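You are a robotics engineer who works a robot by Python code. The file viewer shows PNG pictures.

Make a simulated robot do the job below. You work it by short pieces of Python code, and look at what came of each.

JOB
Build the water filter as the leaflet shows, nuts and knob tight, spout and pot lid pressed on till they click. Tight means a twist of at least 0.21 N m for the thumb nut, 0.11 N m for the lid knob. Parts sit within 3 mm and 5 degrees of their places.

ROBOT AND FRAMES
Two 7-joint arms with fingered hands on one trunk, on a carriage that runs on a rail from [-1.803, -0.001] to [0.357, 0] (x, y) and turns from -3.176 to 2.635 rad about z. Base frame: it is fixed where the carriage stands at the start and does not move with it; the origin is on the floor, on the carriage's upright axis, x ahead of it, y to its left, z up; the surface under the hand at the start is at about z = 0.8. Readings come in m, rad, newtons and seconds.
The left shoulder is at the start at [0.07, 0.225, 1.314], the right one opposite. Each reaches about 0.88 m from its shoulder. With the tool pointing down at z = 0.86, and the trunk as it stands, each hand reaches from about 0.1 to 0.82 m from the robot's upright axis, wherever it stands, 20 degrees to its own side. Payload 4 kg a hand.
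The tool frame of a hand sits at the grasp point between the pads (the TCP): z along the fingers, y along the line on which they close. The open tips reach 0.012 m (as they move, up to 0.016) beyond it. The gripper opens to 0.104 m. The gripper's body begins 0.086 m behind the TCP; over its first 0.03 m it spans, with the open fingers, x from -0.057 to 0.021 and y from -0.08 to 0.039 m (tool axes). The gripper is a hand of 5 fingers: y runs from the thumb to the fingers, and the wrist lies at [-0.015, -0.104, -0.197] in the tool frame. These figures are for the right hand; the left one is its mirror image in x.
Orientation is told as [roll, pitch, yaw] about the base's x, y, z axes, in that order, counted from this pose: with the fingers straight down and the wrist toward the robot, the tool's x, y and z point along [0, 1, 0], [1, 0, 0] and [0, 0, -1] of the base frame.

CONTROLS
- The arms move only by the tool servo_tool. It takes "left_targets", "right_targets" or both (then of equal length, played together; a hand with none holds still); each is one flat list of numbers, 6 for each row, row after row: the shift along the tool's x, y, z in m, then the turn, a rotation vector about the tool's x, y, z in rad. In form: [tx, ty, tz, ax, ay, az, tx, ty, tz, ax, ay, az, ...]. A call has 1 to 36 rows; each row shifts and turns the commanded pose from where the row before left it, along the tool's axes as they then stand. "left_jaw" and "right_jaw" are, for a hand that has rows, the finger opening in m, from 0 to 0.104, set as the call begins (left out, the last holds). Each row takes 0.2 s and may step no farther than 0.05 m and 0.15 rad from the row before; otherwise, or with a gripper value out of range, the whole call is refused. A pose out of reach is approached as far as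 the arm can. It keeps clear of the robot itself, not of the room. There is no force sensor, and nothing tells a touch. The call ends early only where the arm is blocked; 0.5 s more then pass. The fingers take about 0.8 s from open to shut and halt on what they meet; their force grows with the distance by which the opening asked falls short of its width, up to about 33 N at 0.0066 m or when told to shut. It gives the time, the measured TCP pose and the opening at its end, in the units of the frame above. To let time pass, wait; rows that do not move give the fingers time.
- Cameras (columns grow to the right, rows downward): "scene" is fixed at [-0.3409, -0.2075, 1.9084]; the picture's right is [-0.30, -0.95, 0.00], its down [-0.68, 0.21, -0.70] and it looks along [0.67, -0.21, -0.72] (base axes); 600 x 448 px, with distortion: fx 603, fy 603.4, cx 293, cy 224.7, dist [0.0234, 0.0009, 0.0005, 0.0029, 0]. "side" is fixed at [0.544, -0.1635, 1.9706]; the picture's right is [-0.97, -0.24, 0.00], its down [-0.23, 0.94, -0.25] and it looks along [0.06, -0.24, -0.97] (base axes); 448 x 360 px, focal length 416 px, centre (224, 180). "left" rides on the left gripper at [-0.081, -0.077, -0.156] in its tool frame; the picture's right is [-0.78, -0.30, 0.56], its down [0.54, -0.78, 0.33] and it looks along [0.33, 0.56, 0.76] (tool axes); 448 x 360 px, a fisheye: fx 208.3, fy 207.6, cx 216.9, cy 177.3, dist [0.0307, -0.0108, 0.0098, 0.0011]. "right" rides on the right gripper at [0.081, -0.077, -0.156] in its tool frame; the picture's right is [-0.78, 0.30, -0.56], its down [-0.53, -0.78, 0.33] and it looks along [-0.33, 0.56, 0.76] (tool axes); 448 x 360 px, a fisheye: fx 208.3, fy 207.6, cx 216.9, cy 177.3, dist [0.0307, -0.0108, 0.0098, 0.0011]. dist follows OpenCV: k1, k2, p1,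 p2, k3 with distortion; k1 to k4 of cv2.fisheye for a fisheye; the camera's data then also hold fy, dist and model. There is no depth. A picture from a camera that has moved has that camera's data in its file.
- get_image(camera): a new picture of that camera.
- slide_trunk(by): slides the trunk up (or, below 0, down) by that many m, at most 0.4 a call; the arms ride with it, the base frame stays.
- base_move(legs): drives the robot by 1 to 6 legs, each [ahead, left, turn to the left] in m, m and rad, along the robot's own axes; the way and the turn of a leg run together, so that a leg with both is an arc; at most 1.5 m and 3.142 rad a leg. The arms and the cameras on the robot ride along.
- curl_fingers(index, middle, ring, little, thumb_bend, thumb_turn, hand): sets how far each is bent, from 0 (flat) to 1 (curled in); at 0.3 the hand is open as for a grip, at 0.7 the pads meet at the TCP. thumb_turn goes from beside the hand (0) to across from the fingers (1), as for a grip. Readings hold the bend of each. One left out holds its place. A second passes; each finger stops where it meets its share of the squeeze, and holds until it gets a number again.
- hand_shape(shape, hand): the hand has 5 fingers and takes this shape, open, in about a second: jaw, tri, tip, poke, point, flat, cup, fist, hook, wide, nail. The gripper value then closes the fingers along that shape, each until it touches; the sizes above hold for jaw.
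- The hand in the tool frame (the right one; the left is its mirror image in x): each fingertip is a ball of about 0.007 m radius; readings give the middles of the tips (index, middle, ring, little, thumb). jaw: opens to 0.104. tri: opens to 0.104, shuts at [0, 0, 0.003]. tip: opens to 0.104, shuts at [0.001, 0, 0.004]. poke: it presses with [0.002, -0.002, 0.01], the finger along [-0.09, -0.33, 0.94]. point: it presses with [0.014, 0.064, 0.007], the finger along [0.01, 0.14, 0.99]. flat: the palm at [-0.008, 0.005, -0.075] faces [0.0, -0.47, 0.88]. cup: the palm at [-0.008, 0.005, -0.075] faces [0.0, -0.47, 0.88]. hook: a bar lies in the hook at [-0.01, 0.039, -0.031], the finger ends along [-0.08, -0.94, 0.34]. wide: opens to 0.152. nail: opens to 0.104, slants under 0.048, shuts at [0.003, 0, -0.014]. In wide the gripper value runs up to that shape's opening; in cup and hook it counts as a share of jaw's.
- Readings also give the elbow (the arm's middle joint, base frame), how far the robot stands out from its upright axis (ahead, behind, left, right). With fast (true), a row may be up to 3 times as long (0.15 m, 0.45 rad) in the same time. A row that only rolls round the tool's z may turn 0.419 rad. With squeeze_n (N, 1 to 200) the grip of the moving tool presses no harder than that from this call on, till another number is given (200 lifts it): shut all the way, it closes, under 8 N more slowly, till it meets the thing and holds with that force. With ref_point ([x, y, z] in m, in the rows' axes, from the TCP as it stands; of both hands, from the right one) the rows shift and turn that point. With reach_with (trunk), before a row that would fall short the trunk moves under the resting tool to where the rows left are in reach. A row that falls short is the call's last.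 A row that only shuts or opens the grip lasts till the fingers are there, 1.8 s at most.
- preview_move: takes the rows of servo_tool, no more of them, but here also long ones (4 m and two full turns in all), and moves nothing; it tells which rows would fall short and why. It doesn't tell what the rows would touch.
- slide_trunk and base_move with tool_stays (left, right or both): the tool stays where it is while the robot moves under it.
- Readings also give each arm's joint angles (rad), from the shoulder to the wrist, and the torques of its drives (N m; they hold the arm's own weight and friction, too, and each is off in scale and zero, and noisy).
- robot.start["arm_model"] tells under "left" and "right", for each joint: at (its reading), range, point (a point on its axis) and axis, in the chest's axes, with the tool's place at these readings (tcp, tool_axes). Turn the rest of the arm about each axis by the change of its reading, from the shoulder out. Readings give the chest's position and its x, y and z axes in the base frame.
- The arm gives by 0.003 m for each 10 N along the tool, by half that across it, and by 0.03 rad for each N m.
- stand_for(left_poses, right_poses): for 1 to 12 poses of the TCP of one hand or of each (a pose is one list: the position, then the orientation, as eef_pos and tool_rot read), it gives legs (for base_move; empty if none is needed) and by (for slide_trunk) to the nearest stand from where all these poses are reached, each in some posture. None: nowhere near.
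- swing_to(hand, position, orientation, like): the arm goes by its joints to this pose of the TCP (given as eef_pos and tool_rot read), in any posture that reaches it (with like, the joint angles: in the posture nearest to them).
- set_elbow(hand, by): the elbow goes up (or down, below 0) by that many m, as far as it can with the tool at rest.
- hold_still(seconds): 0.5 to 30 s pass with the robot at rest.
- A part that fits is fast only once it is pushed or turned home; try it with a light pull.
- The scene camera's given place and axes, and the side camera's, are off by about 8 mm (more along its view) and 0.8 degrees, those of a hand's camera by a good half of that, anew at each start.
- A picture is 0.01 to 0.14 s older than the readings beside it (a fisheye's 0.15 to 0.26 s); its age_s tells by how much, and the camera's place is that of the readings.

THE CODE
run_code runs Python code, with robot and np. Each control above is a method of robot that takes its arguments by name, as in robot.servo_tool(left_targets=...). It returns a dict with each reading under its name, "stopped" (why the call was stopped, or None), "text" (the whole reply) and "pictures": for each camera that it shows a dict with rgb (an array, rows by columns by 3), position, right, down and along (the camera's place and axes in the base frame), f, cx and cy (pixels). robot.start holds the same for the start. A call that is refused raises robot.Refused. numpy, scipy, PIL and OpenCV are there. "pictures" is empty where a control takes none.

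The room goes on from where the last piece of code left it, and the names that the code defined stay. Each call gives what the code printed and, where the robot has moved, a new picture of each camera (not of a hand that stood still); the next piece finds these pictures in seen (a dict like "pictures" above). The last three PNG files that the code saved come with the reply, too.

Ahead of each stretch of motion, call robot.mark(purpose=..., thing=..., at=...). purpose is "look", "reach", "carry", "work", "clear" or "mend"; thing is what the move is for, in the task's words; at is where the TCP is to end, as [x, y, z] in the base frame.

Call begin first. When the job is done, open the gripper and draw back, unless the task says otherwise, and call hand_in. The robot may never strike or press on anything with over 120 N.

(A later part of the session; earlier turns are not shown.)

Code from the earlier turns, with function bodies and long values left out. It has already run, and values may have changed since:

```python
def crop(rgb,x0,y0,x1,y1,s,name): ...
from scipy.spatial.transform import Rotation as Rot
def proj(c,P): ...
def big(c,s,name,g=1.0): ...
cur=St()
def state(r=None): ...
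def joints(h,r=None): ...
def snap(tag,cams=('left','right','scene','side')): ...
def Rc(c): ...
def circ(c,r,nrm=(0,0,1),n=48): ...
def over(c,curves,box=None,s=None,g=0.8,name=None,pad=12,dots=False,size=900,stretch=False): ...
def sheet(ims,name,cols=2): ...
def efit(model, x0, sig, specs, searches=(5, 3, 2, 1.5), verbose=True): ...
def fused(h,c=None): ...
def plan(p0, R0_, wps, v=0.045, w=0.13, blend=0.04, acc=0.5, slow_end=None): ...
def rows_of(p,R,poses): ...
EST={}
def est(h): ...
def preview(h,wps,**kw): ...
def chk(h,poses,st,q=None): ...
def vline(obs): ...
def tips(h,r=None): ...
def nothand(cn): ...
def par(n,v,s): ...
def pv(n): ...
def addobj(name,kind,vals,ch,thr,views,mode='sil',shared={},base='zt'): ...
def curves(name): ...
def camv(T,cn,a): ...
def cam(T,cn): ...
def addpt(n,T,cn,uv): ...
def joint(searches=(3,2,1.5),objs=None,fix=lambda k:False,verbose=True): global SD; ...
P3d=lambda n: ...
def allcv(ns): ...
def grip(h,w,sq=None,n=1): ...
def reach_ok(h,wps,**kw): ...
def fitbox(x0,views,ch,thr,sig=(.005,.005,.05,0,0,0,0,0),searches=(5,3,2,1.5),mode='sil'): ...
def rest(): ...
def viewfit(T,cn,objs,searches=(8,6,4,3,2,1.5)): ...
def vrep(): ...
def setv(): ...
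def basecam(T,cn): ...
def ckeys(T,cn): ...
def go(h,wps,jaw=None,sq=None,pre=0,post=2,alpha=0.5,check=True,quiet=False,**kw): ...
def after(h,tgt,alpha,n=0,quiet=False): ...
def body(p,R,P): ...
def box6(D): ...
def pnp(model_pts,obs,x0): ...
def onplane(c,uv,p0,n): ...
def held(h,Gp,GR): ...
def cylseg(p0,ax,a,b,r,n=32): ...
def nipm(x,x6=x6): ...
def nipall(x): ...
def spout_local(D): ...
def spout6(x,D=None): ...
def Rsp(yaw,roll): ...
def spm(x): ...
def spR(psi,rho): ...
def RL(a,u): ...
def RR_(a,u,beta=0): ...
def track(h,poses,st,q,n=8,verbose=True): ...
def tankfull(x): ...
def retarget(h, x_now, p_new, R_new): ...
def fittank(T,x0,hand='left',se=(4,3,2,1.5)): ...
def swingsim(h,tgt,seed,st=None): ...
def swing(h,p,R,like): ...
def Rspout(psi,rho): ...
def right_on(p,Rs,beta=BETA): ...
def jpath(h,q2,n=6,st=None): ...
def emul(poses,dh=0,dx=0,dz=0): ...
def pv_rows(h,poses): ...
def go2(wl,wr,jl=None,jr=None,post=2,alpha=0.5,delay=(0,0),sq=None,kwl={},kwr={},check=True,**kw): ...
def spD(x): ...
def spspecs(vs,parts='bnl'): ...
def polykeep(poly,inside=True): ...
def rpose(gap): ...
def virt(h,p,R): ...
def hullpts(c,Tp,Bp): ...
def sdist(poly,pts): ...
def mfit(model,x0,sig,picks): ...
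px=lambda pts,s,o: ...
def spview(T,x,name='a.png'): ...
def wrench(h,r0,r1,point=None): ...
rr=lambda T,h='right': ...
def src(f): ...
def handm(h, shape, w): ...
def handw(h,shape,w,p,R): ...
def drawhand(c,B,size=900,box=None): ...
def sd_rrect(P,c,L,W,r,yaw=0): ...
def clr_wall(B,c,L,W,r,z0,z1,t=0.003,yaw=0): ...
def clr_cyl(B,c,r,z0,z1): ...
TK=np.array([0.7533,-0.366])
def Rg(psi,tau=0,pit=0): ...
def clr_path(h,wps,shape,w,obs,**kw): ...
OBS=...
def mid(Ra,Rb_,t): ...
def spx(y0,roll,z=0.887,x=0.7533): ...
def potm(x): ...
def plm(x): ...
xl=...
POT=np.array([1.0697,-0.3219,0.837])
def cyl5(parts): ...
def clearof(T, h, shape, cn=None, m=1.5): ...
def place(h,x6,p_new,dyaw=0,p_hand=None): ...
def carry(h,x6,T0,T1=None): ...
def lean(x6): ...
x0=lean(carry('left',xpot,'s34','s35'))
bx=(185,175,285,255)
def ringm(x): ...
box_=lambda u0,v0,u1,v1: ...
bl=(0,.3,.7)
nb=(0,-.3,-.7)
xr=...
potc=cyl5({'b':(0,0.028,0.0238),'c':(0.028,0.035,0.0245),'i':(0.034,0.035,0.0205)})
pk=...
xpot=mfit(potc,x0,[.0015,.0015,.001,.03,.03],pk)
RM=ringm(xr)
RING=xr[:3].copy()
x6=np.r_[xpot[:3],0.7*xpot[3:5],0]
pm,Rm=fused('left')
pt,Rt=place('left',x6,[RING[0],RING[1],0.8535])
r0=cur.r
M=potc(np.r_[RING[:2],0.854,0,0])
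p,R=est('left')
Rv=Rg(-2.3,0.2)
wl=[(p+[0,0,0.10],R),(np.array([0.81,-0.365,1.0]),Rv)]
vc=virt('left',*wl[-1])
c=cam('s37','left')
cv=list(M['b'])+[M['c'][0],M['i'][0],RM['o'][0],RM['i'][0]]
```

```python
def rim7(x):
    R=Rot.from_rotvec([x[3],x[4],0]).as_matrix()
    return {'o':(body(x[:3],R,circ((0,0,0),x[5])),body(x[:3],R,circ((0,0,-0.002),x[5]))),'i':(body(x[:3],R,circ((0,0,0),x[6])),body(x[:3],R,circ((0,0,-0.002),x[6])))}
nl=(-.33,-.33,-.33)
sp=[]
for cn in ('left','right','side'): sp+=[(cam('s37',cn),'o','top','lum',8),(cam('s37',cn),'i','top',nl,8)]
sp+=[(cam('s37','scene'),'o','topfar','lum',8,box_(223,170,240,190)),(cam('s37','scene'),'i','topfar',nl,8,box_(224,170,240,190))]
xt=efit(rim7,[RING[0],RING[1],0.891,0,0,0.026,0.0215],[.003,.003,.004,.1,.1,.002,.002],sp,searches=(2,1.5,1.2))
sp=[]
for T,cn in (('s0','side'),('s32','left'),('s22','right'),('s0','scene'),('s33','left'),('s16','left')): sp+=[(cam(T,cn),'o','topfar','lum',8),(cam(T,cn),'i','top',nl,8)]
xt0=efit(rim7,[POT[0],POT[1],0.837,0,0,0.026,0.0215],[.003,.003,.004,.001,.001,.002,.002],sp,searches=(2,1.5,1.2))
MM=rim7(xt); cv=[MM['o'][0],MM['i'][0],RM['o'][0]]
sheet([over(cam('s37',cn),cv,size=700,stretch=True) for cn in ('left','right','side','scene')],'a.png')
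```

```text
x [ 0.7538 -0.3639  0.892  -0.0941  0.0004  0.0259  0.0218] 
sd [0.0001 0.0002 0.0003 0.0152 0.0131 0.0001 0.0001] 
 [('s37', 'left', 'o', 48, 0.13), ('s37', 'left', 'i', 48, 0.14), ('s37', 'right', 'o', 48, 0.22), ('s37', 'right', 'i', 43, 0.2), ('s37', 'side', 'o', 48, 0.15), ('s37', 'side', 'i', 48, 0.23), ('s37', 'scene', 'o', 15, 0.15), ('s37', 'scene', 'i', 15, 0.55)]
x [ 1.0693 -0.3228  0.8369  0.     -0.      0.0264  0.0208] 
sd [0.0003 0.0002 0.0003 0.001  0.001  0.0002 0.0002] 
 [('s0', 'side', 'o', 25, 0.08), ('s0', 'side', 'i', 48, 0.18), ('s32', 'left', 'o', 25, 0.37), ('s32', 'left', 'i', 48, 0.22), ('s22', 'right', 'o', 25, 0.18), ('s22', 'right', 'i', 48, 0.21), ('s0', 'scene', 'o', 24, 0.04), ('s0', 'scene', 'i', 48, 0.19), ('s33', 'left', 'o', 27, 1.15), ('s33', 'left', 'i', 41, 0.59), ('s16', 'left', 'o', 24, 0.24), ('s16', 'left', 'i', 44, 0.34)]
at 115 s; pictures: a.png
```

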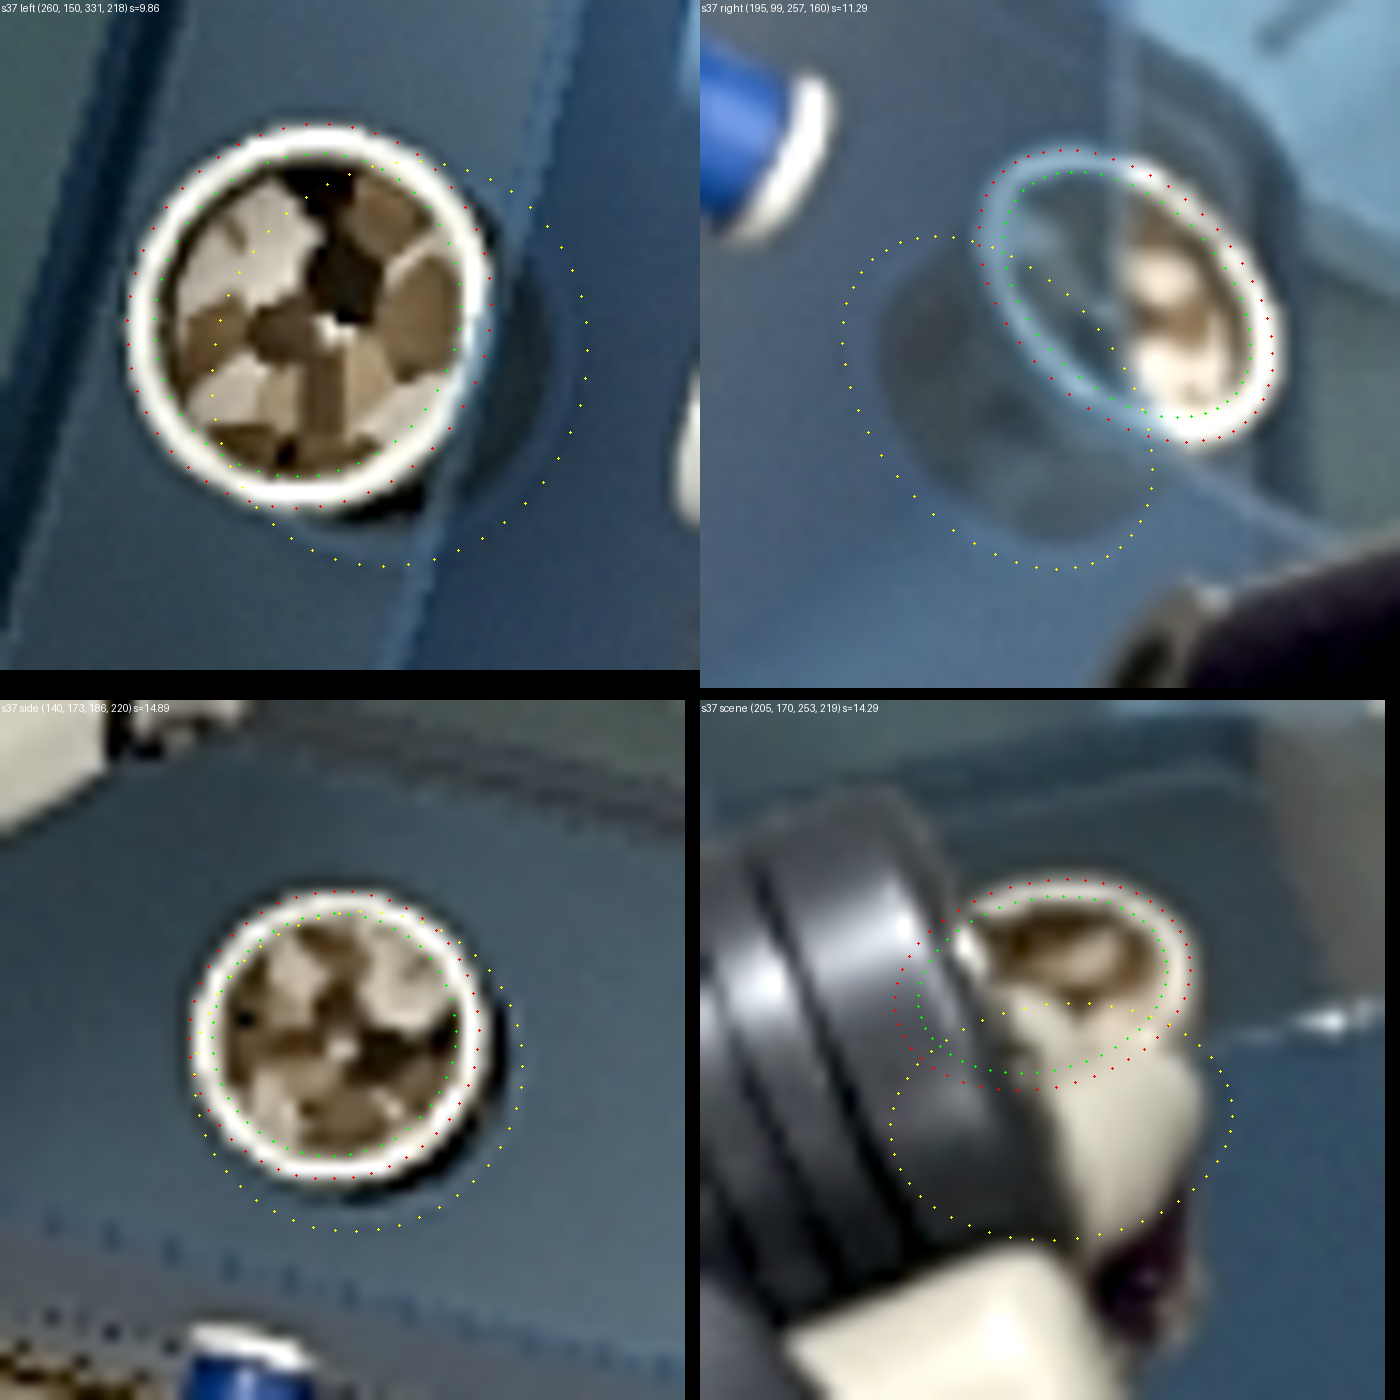

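```python
for cns in (('left',),('right',),('left','right'),('left','right','side')):
    sp=[]
    for cn in cns: sp+=[(cam('s37',cn),'o','top','lum',8),(cam('s37',cn),'i','top',nl,8)]
    print(cns); _=efit(rim7,[RING[0],RING[1],0.891,0,0,0.026,0.0215],[.003,.003,.002,.1,.1,.002,.002],sp,searches=(2,1.5,1.2))
print('upright'); xu=efit(rim7,[RING[0],RING[1],0.891,0,0,0.026,0.0215],[.003,.003,.002,1e-4,1e-4,.002,.002],sp,searches=(2,1.5,1.2))
def potfull(xt,r=0.025,H=0.035):
    R=Rot.from_rotvec([xt[3],xt[4],0]).as_matrix(); return [body(xt[:3],R,circ((0,0,0),xt[5])),body(xt[:3],R,circ((0,0,-H),r))]
sheet([over(cam('s37',cn),potfull(x)+[RM['i'][0]],size=800,stretch=True,g=0.5,pad=6) for x in (xt,xu) for cn in ('left','right')],'a.png')
```

```text
('left',)
x [ 0.7539 -0.3644  0.891  -0.0945  0.0138  0.0259  0.0221] 
sd [0.0002 0.001  0.0019 0.0268 0.0262 0.0003 0.0002] 
 [('s37', 'left', 'o', 48, 0.07), ('s37', 'left', 'i', 48, 0.1)]
('right',)
x [ 0.7551 -0.3649  0.8916 -0.1037 -0.0027  0.0265  0.0213] 
sd [0.0016 0.0012 0.0015 0.0161 0.0181 0.0003 0.0003] 
 [('s37', 'right', 'o', 48, 0.11), ('s37', 'right', 'i', 43, 0.19)]
('left', 'right')
x [ 0.754  -0.3639  0.8919 -0.0948  0.0086  0.0259  0.0219] 
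sd [0.0001 0.0002 0.0003 0.0163 0.0137 0.0002 0.0002] 
 [('s37', 'left', 'o', 48, 0.08), ('s37', 'left', 'i', 48, 0.11), ('s37', 'right', 'o', 48, 0.26), ('s37', 'right', 'i', 43, 0.18)]
('left', 'right', 'side')
x [ 0.7538 -0.3639  0.8919 -0.0945  0.0042  0.0259  0.0219] 
sd [0.0001 0.0002 0.0003 0.0153 0.0136 0.0001 0.0001] 
 [('s37', 'left', 'o', 48, 0.1), ('s37', 'left', 'i', 48, 0.11), ('s37', 'right', 'o', 48, 0.26), ('s37', 'right', 'i', 43, 0.17), ('s37', 'side', 'o', 48, 0.14), ('s37', 'side', 'i', 48, 0.23)]
upright
x [ 0.7537 -0.3641  0.892  -0.      0.      0.0264  0.0222] 
sd [0.0002 0.0002 0.0004 0.0001 0.0001 0.0002 0.0002] 
 [('s37', 'left', 'o', 48, 0.31), ('s37', 'left', 'i', 48, 0.32), ('s37', 'right', 'o', 48, 0.59), ('s37', 'right', 'i', 44, 0.4), ('s37', 'side', 'o', 48, 0.18), ('s37', 'side', 'i', 48, 0.22)]
at 115 s; pictures: a.png
```

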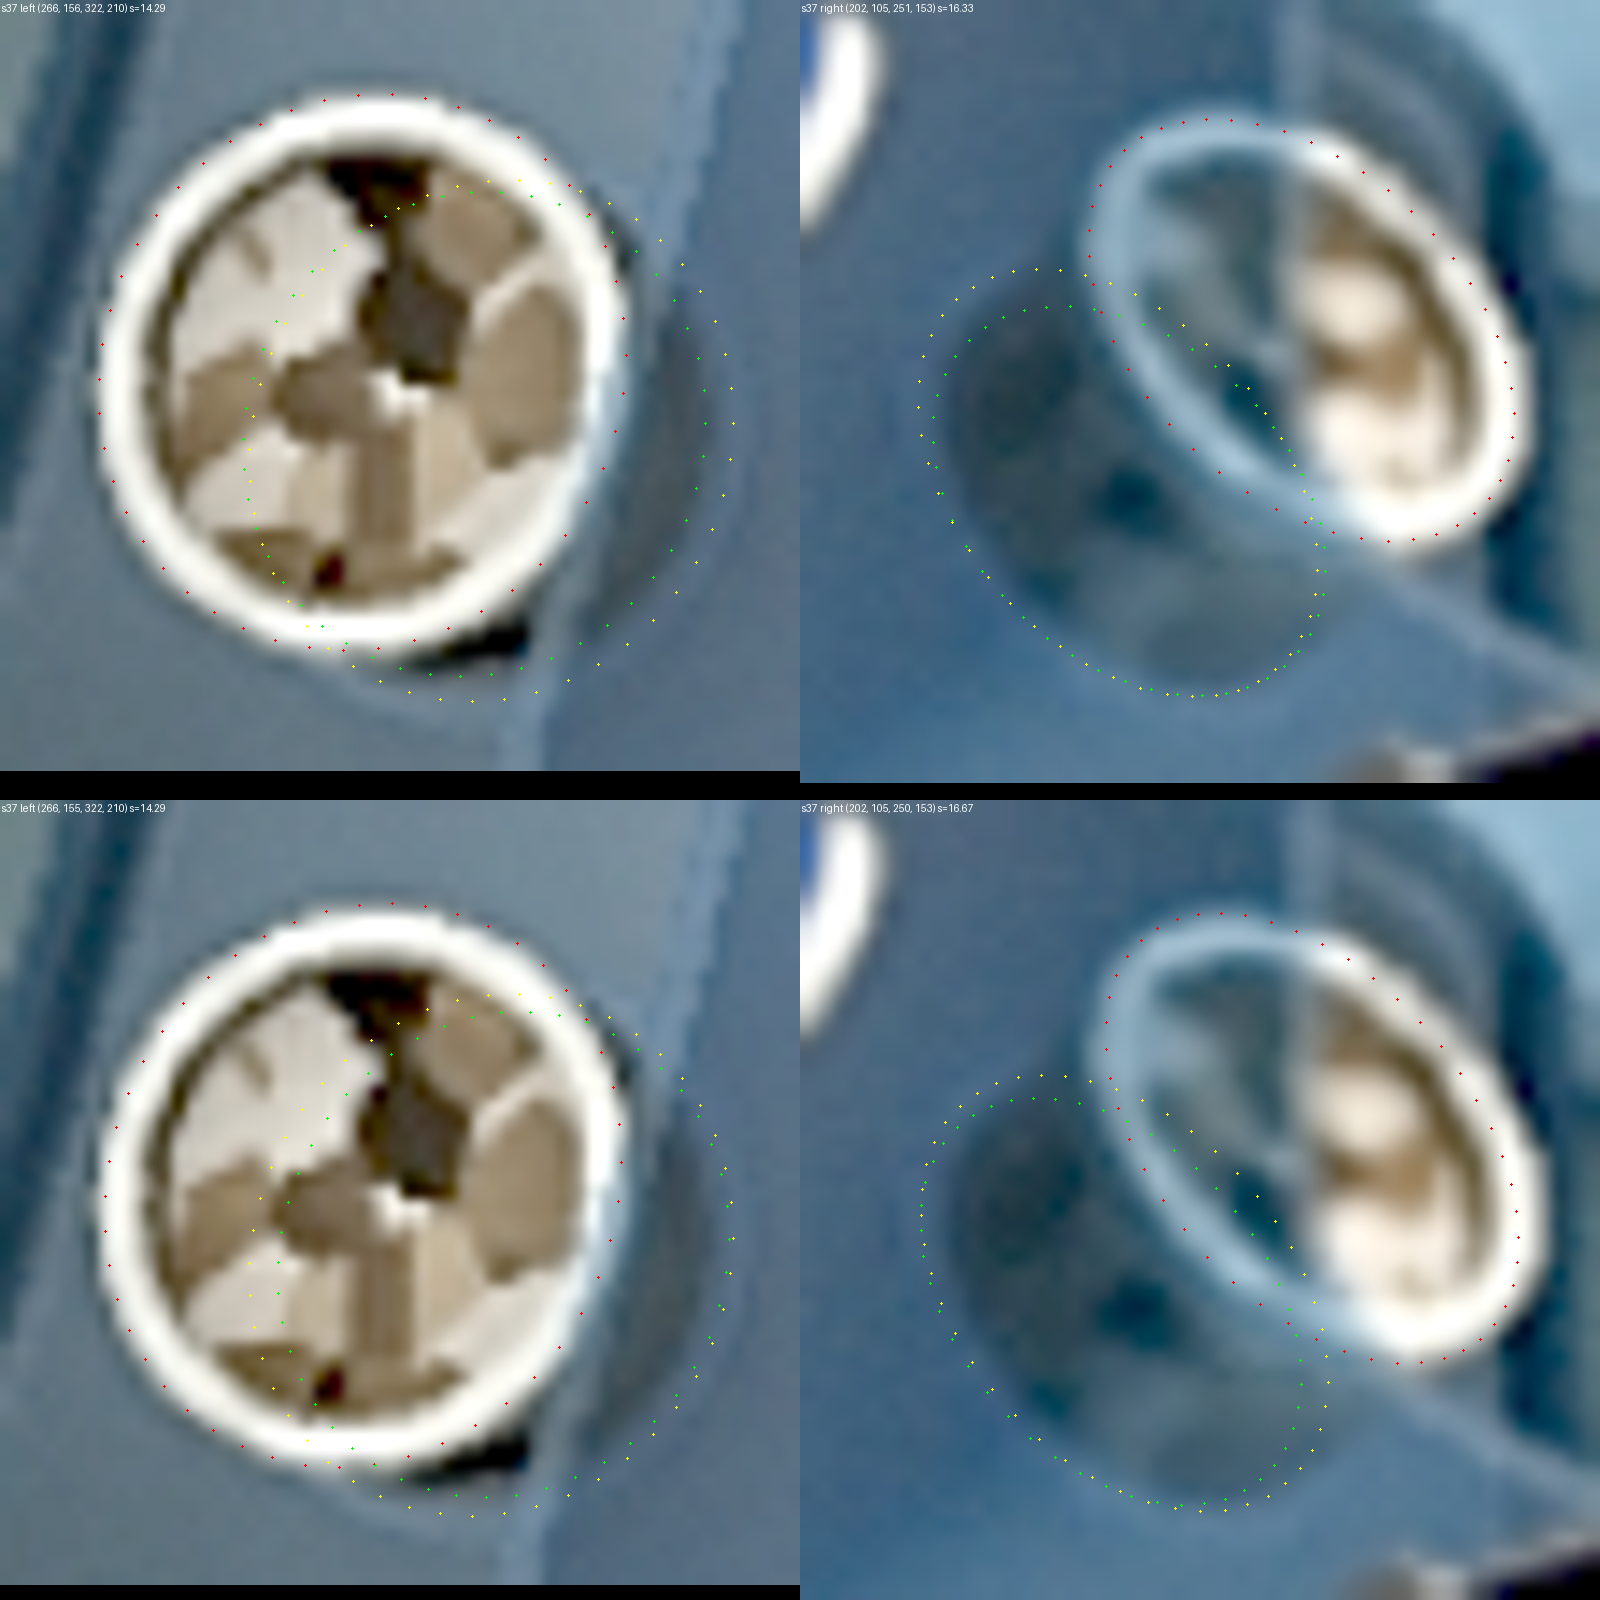

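```python
Rk=Rot.from_rotvec([xt[3],xt[4],0]).as_matrix(); ctr=xt[:3]-Rk[:,2]*0.013; bot=xt[:3]-Rk[:,2]*0.035
Rm_=Rg(-3.25,0.19); pg=ctr-Rm_[:,2]*0.0035
print(pg,bot)
wl=[(np.r_[pg[:2],0.99],Rm_),(pg,Rm_)]
clr_path('left',wl,'tri',0.064,OBS,blend=0.02)
robot.mark(purpose='mend',thing='mineral pot',at=[float(a) for a in pg])
go('left',wl,blend=0.02,v=0.04,slow_end=0.25,post=2)
grip('left',0.0,sq=12)
r0=cur.r
p,R=est('left')
p2,R2=place('left',np.r_[bot,xt[3],xt[4],0],[RING[0],RING[1]+0.0005,bot[2]-0.0028],p_hand=(p,R))
print(p2-p)
go('left',[(p+[0,0.003,0],R),(p2,R2)],v=0.002,w=0.04,blend=0.0,alpha=0)
print(wrench('left',r0,cur.r))
snap('s38'); xs=np.r_[RING[:2],0.8895,0,0,0.0259,0.0219]
sheet([over(cam('s38','left'),potfull(xs)+[RM['i'][0],RM['o'][0]],box=bx,s=9,stretch=True,g=0.6),over(cam('s38','right'),potfull(xs)+[RM['o'][0]],box=(195,100,265,160),s=12,stretch=True)],'a.png')
```

```text
[ 0.7539 -0.3644  0.8825] [ 0.7538 -0.3672  0.8572]
left 30 {'tank': (0.012, array([ 0.754, -0.364,  0.883])), 'stand': (0.01, array([ 0.754, -0.364,  0.883])), 'spout': (0.038, array([ 0.754, -0.364,  0.883])), 'wall': (0.205, array([ 0.78 , -0.365,  0.995])), 'rods': (0.153, array([ 0.754, -0.364,  0.883]))}
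left 14 rows; at [ 0.7535 -0.363   0.8831] err mm [-0.3  1.4  0.6] rot [2. 2. 1.] w 0.0636 q [0.981, 0.215, -1.077, 1.056, 1.58, -1.55, -1.874] elb [0.8076, -0.0397, 1.0966] tq [18.86, -0.63, 4.64, 3.32, 0.88, 0.2, 0.22]
left grip w 0.0456 tips [[-0.0094, 0.0291, 0.0036], [0.0092, 0.0305, 0.0038], [0.0255, -0.0072, -0.0579], [0.0362, -0.008, -0.0638], [-0.0003, -0.0304, 0.0032]] bend [0.53, 0.52, 0.97, 0.97, 0.52, 1.0] pos [0.7531, -0.363, 0.8832] None
[ 0.0004  0.0005 -0.0026]
left 7 rows; at [ 0.7541 -0.3624  0.8832] err mm [0.  0.8 2.9] rot [-5. -1.  2.] w 0.0437 q [1.018, 0.159, -1.098, 0.956, 1.578, -1.611, -1.854] elb [0.7978, -0.0539, 1.1028] tq [18.3, -0.07, 3.61, 2.03, 0.23, 0.28, 0.09]
[ 1.89 -0.34 -4.51  0.01  0.08 -0.12]
at 121 s; pictures: scene, left, side, a.png
```

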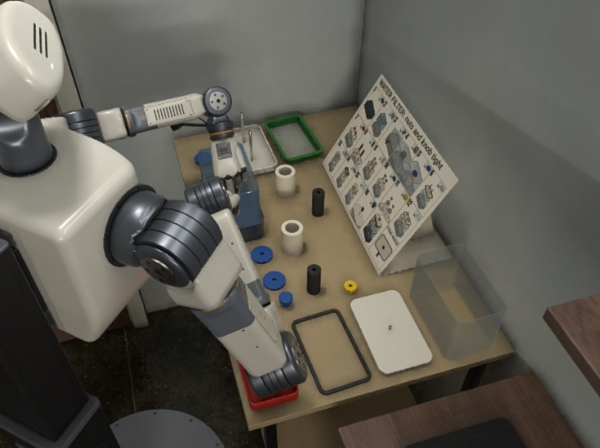

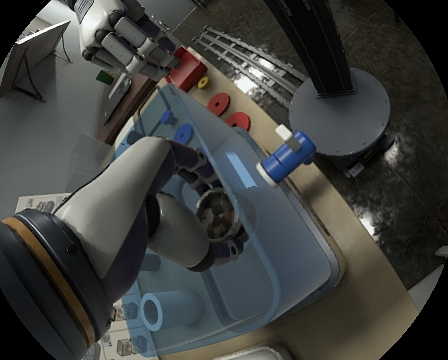

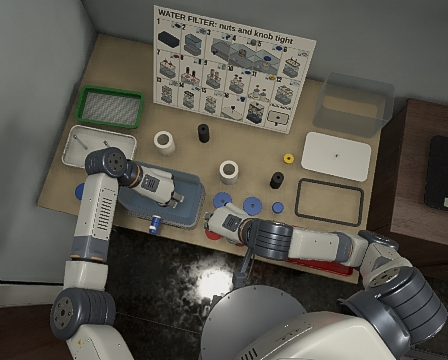

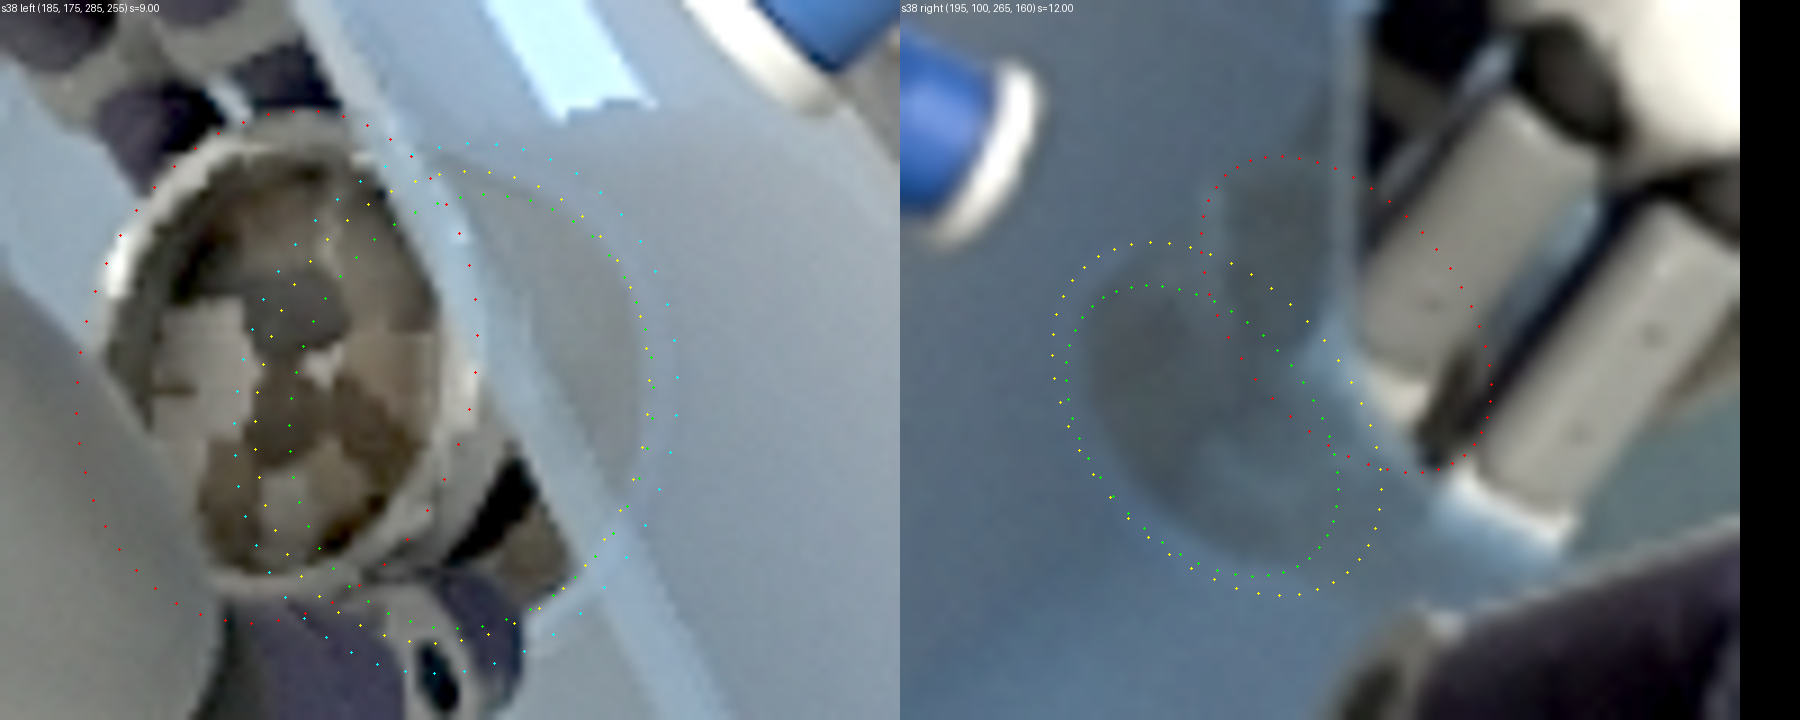

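```python
c=cam('s38','left'); kp0=clearof('s38','left','tri',m=0)
lineL=lambda P,q:(q[:,0]-185)*9<300+((q[:,1]-175)*9-80)*0.47
kp=lambda P,q:lineL(P,q)&((q[:,1]-175)*9<330+((q[:,0]-185)*9-80)*1.9)
sp=[(c,'o','topfar','lum',6,kp),(c,'i','top',nl,6,kp)]
x8=efit(rim7,[RING[0],RING[1],0.891,0,0,0.0256,0.0219],[.002,.002,.002,.1,.1,.0003,.0003],sp,searches=(2,1.5,1.2))
MM=rim7(x8)
sheet([over(c,potfull(x8)+[MM['i'][0],RM['o'][0]],box=bx,s=9,stretch=True,g=0.6),over(c,[np.zeros((1,3))],box=bx,s=9,stretch=True,g=0.6),over(cam('s38','right'),potfull(x8)+[RM['o'][0]],box=(195,100,265,160),s=12,stretch=True),over(cam('s37','right'),potfull(xt)+[RM['o'][0]],box=(195,100,265,160),s=12,stretch=True)],'a.png')
a=cam('s38','right')['rgb'].astype(float)-cam('s37','right')['rgb'].astype(float)
crop(np.uint8(np.clip(128+6*a,0,255)),195,100,265,160,12,'b.png')
```

```text
x [ 0.7543 -0.3639  0.8898 -0.0212  0.0095  0.0256  0.0218] 
sd [0.0008 0.0008 0.0013 0.0273 0.0227 0.0003 0.0002] 
 [('s38', 'left', 'o', 11, 0.04), ('s38', 'left', 'i', 28, 0.16)]
at 121 s; pictures: a.png, b.png
```

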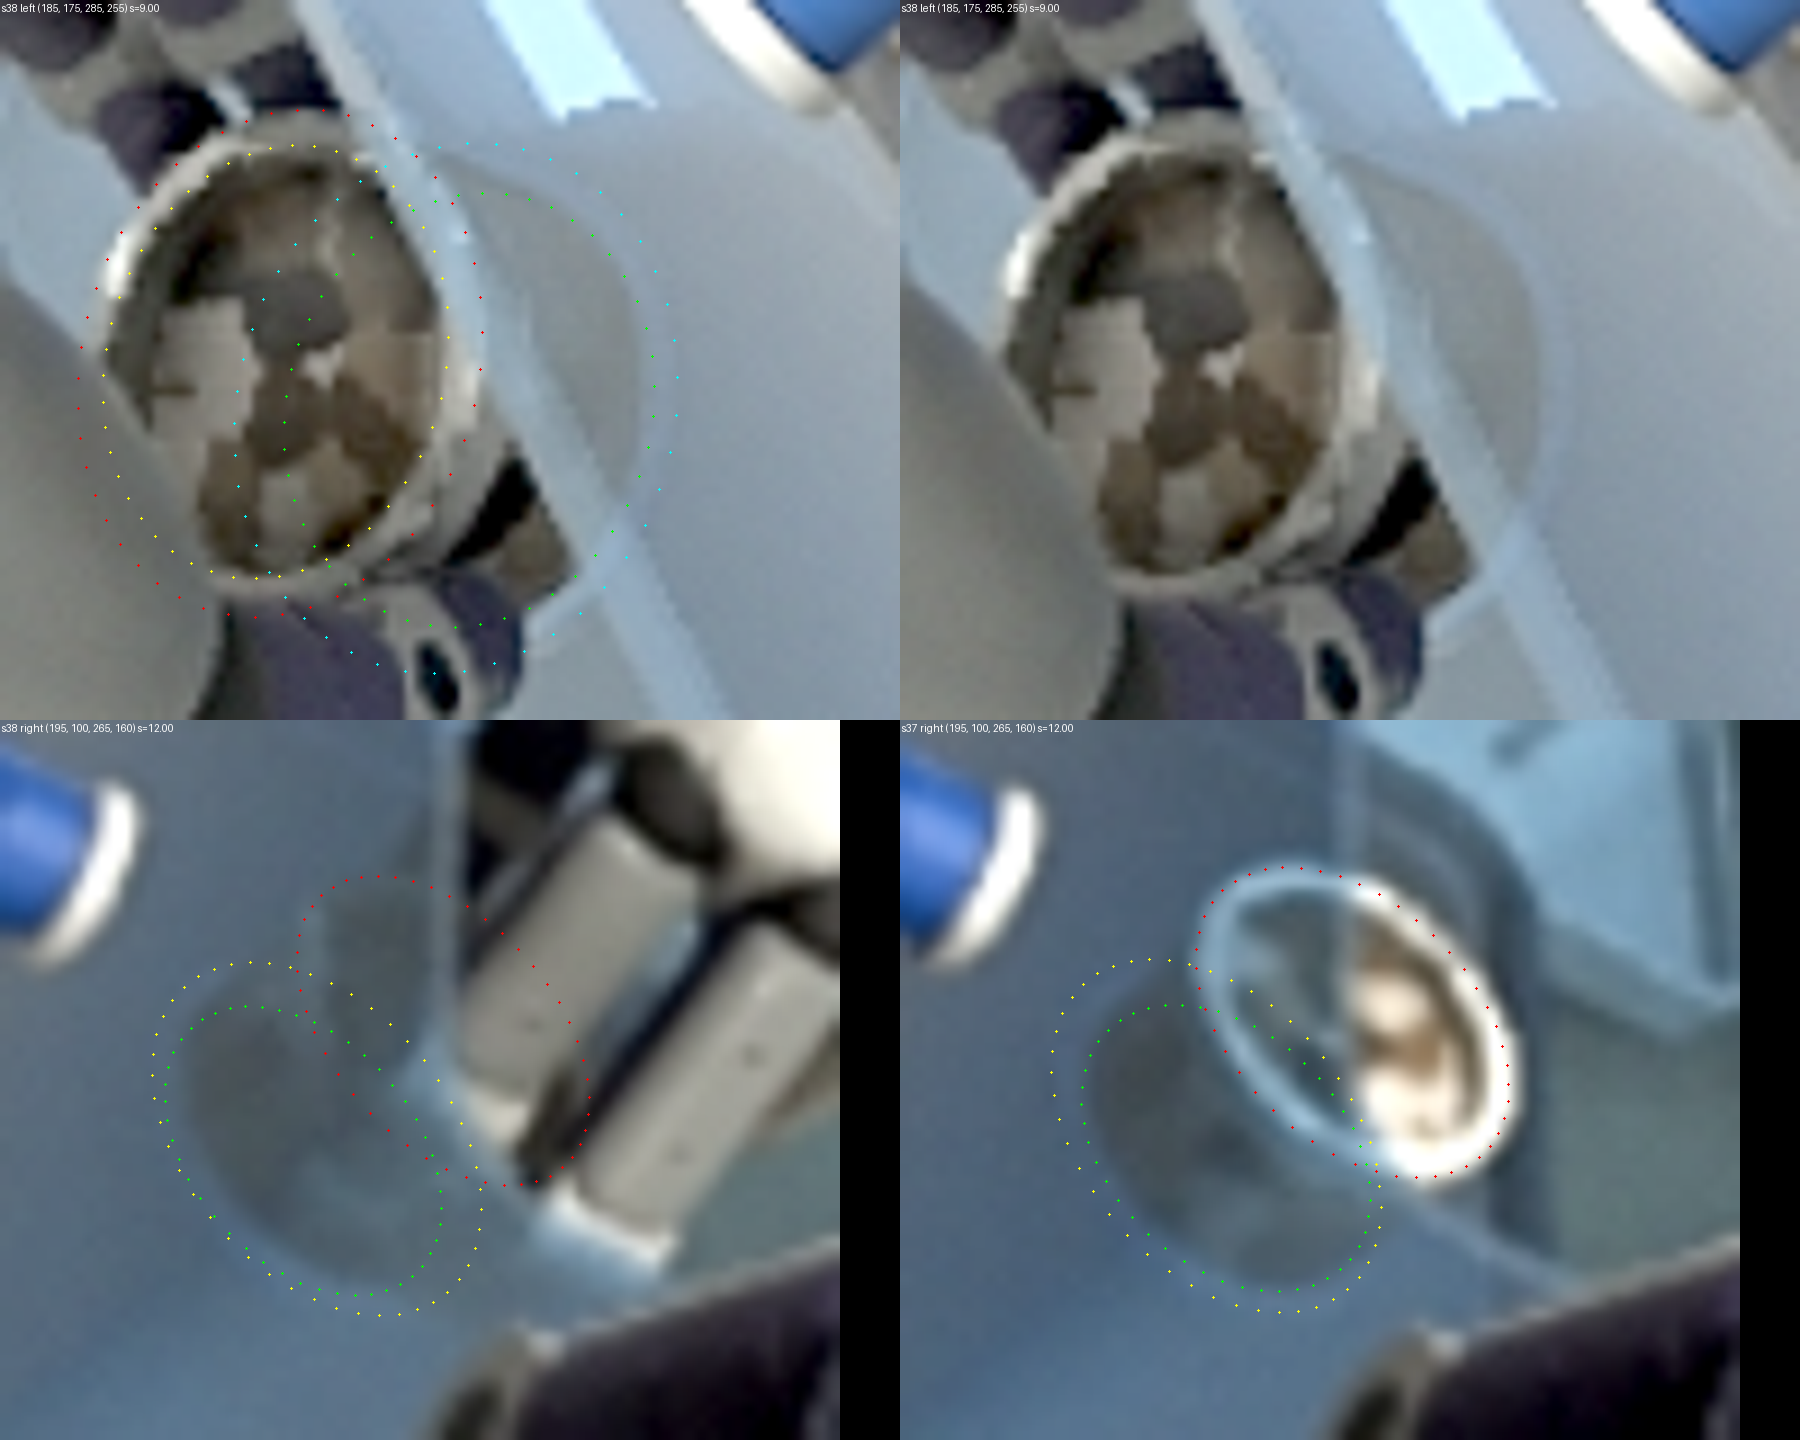

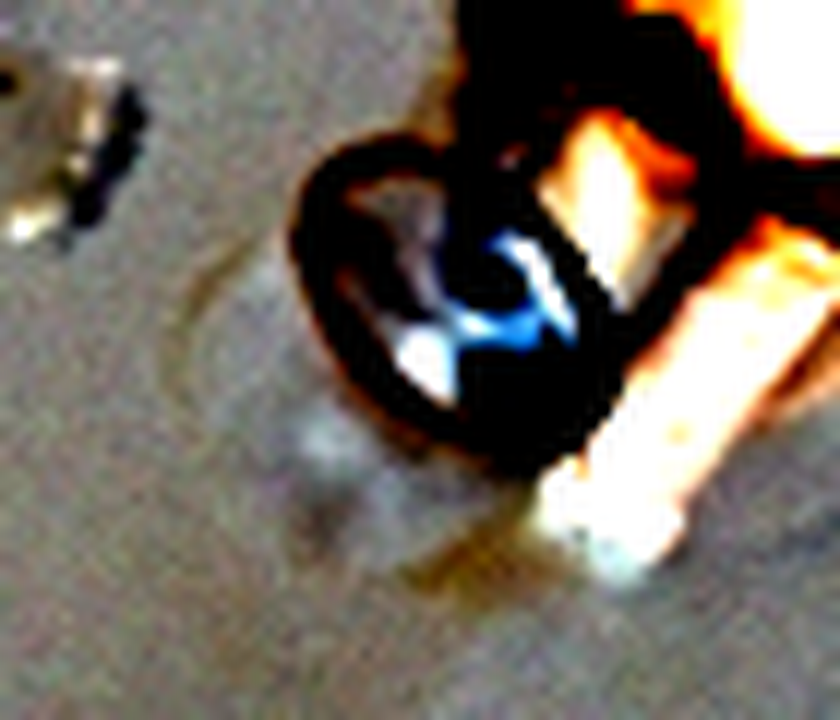

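```python
p,R=est('left')
robot.mark(purpose='clear',thing='mineral pot',at=[0.83,-0.36,1.0])
Rv=Rg(-2.3,0.2)
wl=[(p+[0,0,0.10],R),(np.array([0.83,-0.36,1.0]),Rv)]
clr_path('left',wl,'tri',0.064,OBS,blend=0.02)
go('left',wl,jaw=0.064,pre=2,blend=0.02,v=0.04,acc=0.35)
snap('s39'); sp=[]
for cn in ('left','right','side'): sp+=[(cam('s39',cn),'o','top','lum',8),(cam('s39',cn),'i','top',nl,8)]
xt=efit(rim7,[RING[0],RING[1],0.890,0,0,0.026,0.0219],[.003,.003,.004,.1,.1,.002,.002],sp,searches=(2,1.5,1.2))
sheet([over(cam('s39',cn),potfull(xt)+[RM['o'][0]],size=800,stretch=True,g=0.6) for cn in ('left','right')],'a.png')
```

```text
left 29 {'tank': (0.009, array([ 0.754, -0.363,  0.888])), 'stand': (0.017, array([ 0.754, -0.363,  0.888])), 'spout': (0.044, array([ 0.754, -0.363,  0.888])), 'wall': (0.19, array([ 0.807, -0.361,  0.994])), 'rods': (0.15, array([ 0.754, -0.363,  0.888]))}
left 16 rows; at [ 0.8291 -0.3592  1.0004] err mm [-0.9  0.8  0.4] rot [-0.  0.  1.] w 0.0649 q [1.005, 0.499, -0.942, 1.529, 1.363, -1.248, -0.827] elb [0.8545, 0.0455, 1.1215] tq [17.56, 1.83, 5.7, 2.51, 0.39, 0.8, 0.21]
x [ 0.7534 -0.3638  0.8905  0.0054 -0.0013  0.026   0.0217] 
sd [0.0001 0.0002 0.0003 0.0139 0.0122 0.0002 0.0001] 
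 [('s39', 'left', 'o', 48, 0.14), ('s39', 'left', 'i', 48, 0.15), ('s39', 'right', 'o', 48, 0.23), ('s39', 'right', 'i', 43, 0.16), ('s39', 'side', 'o', 48, 0.13), ('s39', 'side', 'i', 48, 0.16)]
at 125 s; pictures: scene, left, side, a.png
```

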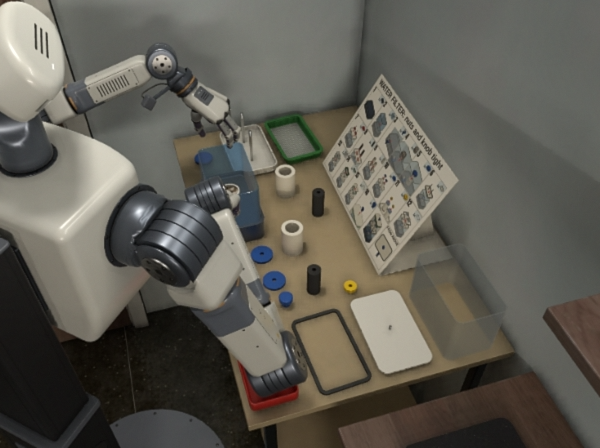

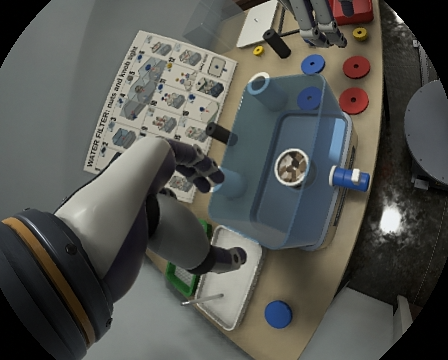

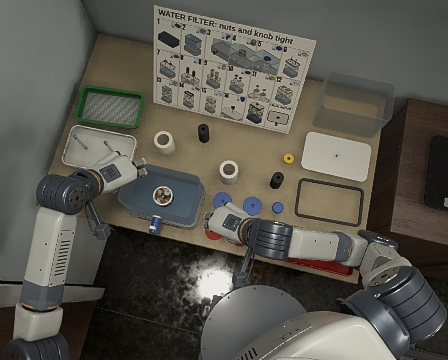

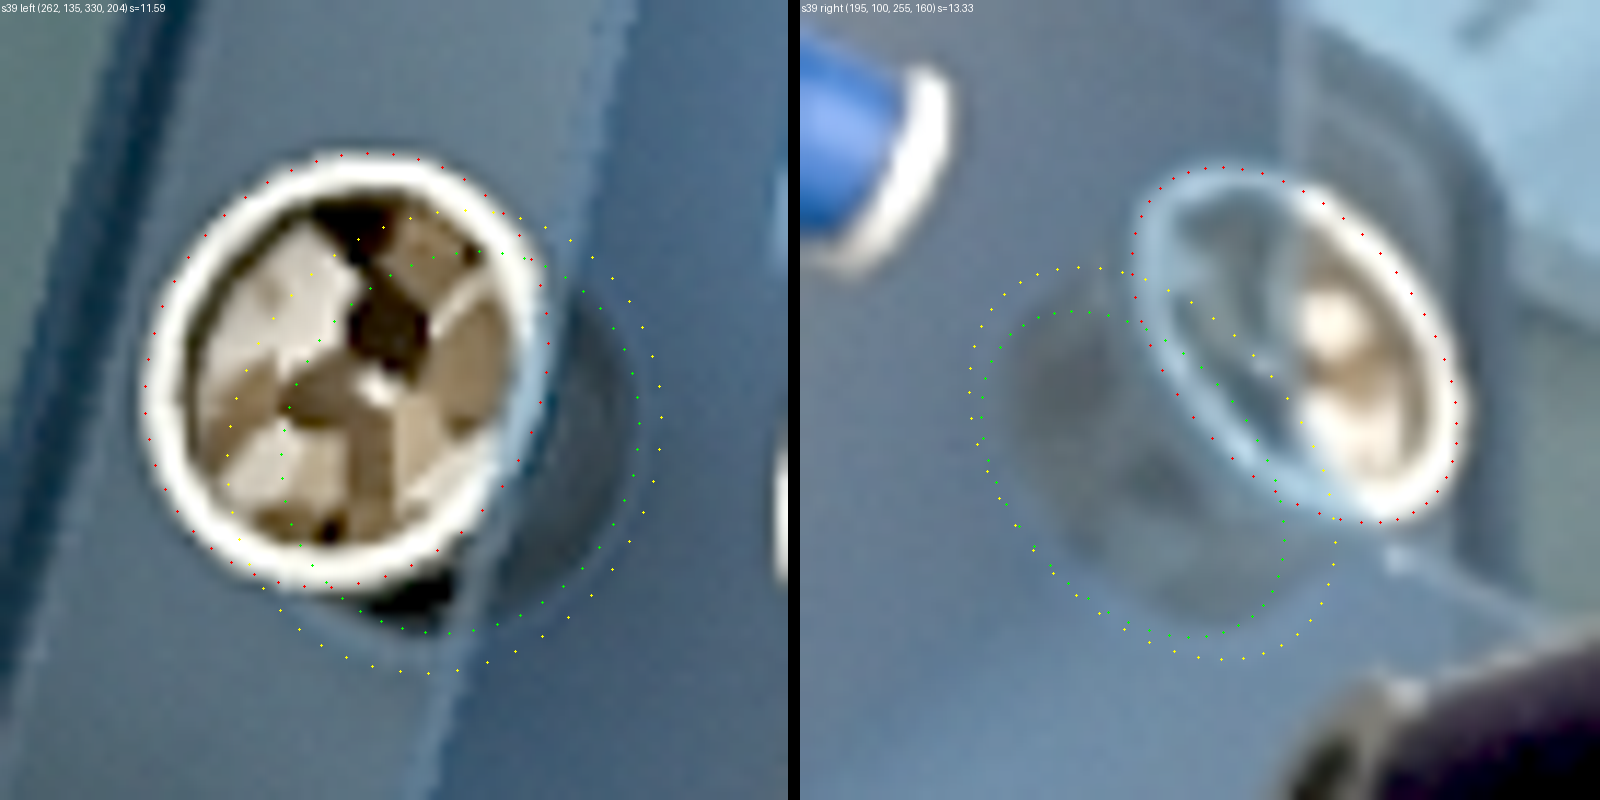

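```python
PT=xt[:3].copy()
OBS['plate']=lambda B:clr_wall(B,(0.982,-0.466),0.196,0.121,0.017,0.8,0.826,0.06,0.03)
LID=np.array([0.9895,-0.3364]); st=state()
for psi in (-2.3,-2.1,-1.9):
    Rl_=Rg(psi,0.11); pl_=np.r_[LID,0.8128]-Rl_[:,2]*0.0035
    wl=[(np.array([0.93,-0.345,0.975]),Rl_),(np.r_[pl_[:2],0.86],Rl_),(pl_,Rl_)]
    clr_path('left',wl,'tri',0.066,OBS,blend=0.03); _=track('left',wl[-1:],st,joints('left'))
Rm_=Rg(-3.3,0.11); B=handw('left','tri',0.062,np.r_[PT[:2],0.897],Rm_); print(OBS['tank'](B).min())
```

```text
left 20 {'tank': (0.017, array([ 0.893, -0.35 ,  0.984])), 'stand': (0.079, array([ 0.989, -0.336,  0.824])), 'spout': (0.114, array([ 0.837, -0.359,  0.998])), 'wall': (0.022, array([ 0.989, -0.336,  0.824])), 'rods': (0.072, array([ 0.989, -0.336,  0.824])), 'plate': (0.023, array([ 0.989, -0.336,  0.816]))}
  left [ 0.989 -0.336  0.816] err 0.011 [ 1.1   0.16 -0.73  0.2   1.44 -1.21 -1.85] elbow [ 0.81 -0.06  1.13] wrist [ 1.04 -0.25  1.02]
left 20 {'tank': (0.017, array([ 0.879, -0.352,  0.988])), 'stand': (0.085, array([ 0.966, -0.34 ,  0.906])), 'spout': (0.115, array([ 0.837, -0.359,  0.998])), 'wall': (0.039, array([ 0.989, -0.336,  0.824])), 'rods': (0.068, array([ 0.972, -0.339,  0.893])), 'plate': (0.018, array([ 0.989, -0.336,  0.816]))}
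  left [ 0.989 -0.336  0.816] err 0.000 [ 1.01  0.25 -0.78  0.44  1.46 -1.1  -1.56] elbow [ 0.82 -0.03  1.11] wrist [ 1.04 -0.24  1.01]
left 22 {'tank': (0.018, array([ 0.878, -0.353,  0.988])), 'stand': (0.091, array([ 0.965, -0.34 ,  0.906])), 'spout': (0.115, array([ 0.835, -0.359,  0.999])), 'wall': (0.059, array([ 0.989, -0.336,  0.824])), 'rods': (0.067, array([ 0.972, -0.339,  0.893])), 'plate': (0.015, array([ 0.989, -0.336,  0.816]))}
  left [ 0.989 -0.336  0.816] err 0.000 [ 0.92  0.34 -0.82  0.69  1.38 -0.98 -1.22] elbow [0.82 0.01 1.09] wrist [ 1.02 -0.24  1.01]
0.010517840121123377
at 125 s; pictures: none, as the robot has not moved
```

```python
Rl_=Rg(-1.95,0.11); pl_=np.r_[LID,0.8128]-Rl_[:,2]*0.0035
robot.mark(purpose='reach',thing='pot lid',at=[float(a) for a in pl_])
wl=[(np.array([0.935,-0.345,0.98]),Rl_),(np.r_[pl_[:2],0.87],Rl_),(pl_+[0,0,0.012],Rl_)]
go('left',wl,jaw=0.066,blend=0.03,slow_end=0.3,post=3)
snap('s40'); c=cam('s40','left')
xl2=efit(plm,xl,[.003,.003,1e-5,1e-5,1e-5],[(c,'d','sil','blue',10,clearof('s40','left','tri'))],searches=(3,2,1.5))
print(tips('left'))
over(c,list(plm(xl2)['d'])+[t[None] for t in tips('left')],size=900,pad=25,name='a.png')
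```

```text
left 12 rows; at [ 0.9901 -0.3347  0.8277] err mm [ 0.9  1.6 -0.6] rot [ 2.  0. -2.] w 0.0661 q [0.932, 0.354, -0.833, 0.719, 1.408, -1.019, -1.248] elb [0.8276, 0.0099, 1.0913] tq [20.43, 2.25, 3.85, 3.45, 0.68, 0.47, 0.07]
x [ 0.9895 -0.3364  0.8149  0.0248  0.8084] 
sd [0.003 0.003 0.    0.    0.   ] 
 [('s40', 'left', 'd', 0, None)]
[[ 0.9669 -0.369   0.8227]
 [ 0.9834 -0.3744  0.8252]
 [ 1.0103 -0.3358  0.8855]
 [ 1.0192 -0.3371  0.8932]
 [ 1.0047 -0.2966  0.8246]]
at 128 s; pictures: scene, left, side, a.png
```

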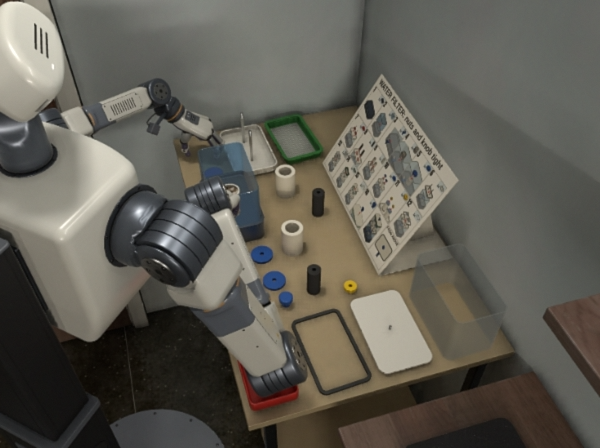

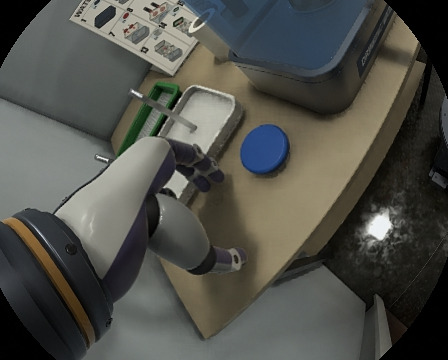

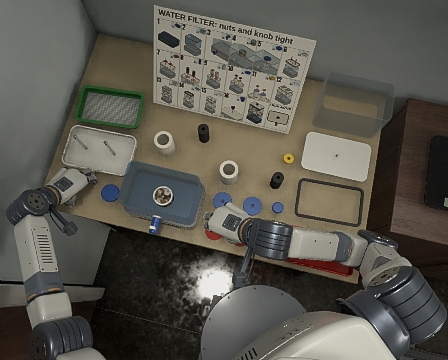

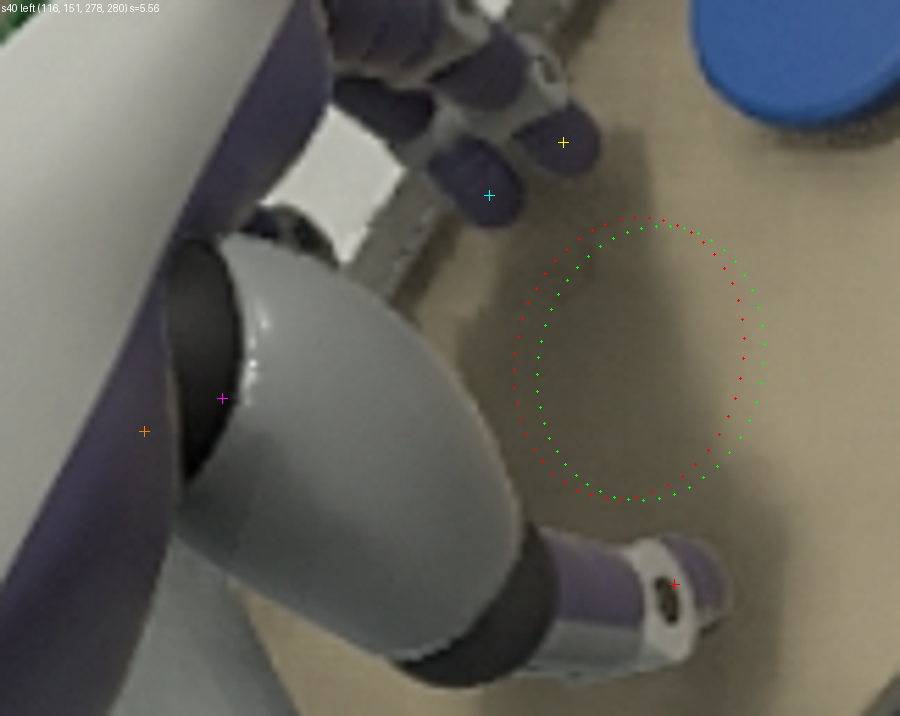

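```python
ims=[]
for T,cn in [('s34','left'),('s37','left'),('s39','left'),('s39','right'),('s39','scene'),('s40','scene'),('s40','right'),('s40','side'),('s40','left')]:
    ims.append(over(cam(T,cn),[circ((0.9895,-0.3364,0.815),0.0248),circ((0.92,-0.345,0.815),0.0248)],size=550,pad=20))
sheet(ims,'a.png',3)
print(cur.r['text'][:1500])
```

```text
time_s: 127.9
left_eef_pos: [0.9897, -0.3345, 0.8279]
left_tool_rot: [0.11, 0.002, -1.954]
left_gripper_width: 0.0661
left_shape: tri
left_bend: [0.44, 0.45, 0.95, 0.96, 0.45, 0.99]
left_fingertips: [[-0.0088, 0.0405, 0.0042], [0.0087, 0.0394, 0.0036], [0.0258, -0.0066, -0.0551], [0.0353, -0.0087, -0.0618], [-0.0006, -0.0408, 0.0033]]
left_joint angles: [0.932, 0.354, -0.833, 0.719, 1.408, -1.019, -1.248]
left_joint torques: [20.43, 2.25, 3.85, 3.45, 0.68, 0.47, 0.07]
left_elbow: [0.8276, 0.0099, 1.0913]
right_eef_pos: [0.5724, -0.2998, 0.9493]
right_tool_rot: [-0.003, -0.007, -0.301]
right_gripper_width: 0.0418
right_shape: tri
right_bend: [0.54, 0.54, 0.95, 0.96, 0.55, 1.0]
right_fingertips: [[0.0093, 0.0284, 0.0038], [-0.0085, 0.0279, 0.0038], [-0.0243, -0.0072, -0.0552], [-0.0356, -0.0085, -0.0621], [-0.0003, -0.0293, 0.0026]]
right_joint angles: [0.113, 0.387, -0.651, 2.461, 0.176, -1.665, 0.405]
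right_joint torques: [5.23, 0.4, 3.1, 5.85, -0.3, 0.75, 0.21]
right_elbow: [0.21, -0.3313, 0.9575]
left joints allow a turn about the tool's z of: [0.175, -2.793]
trunk travel left (down, up): [-0.769, 0.171]
robot x, y, heading: [0.3533, 0.0007, -0.75]
stands out: [0.749, 1.826, 0.403, 1.715]
chest position: [0.3551, 0.0013, 1.2754]
chest axes: [[0.7315, -0.6818, 0.0001], [0.6818, 0.7315, 0.0], [0.0, 0.0, 1.0]]
at 128 s; pictures: a.png
```

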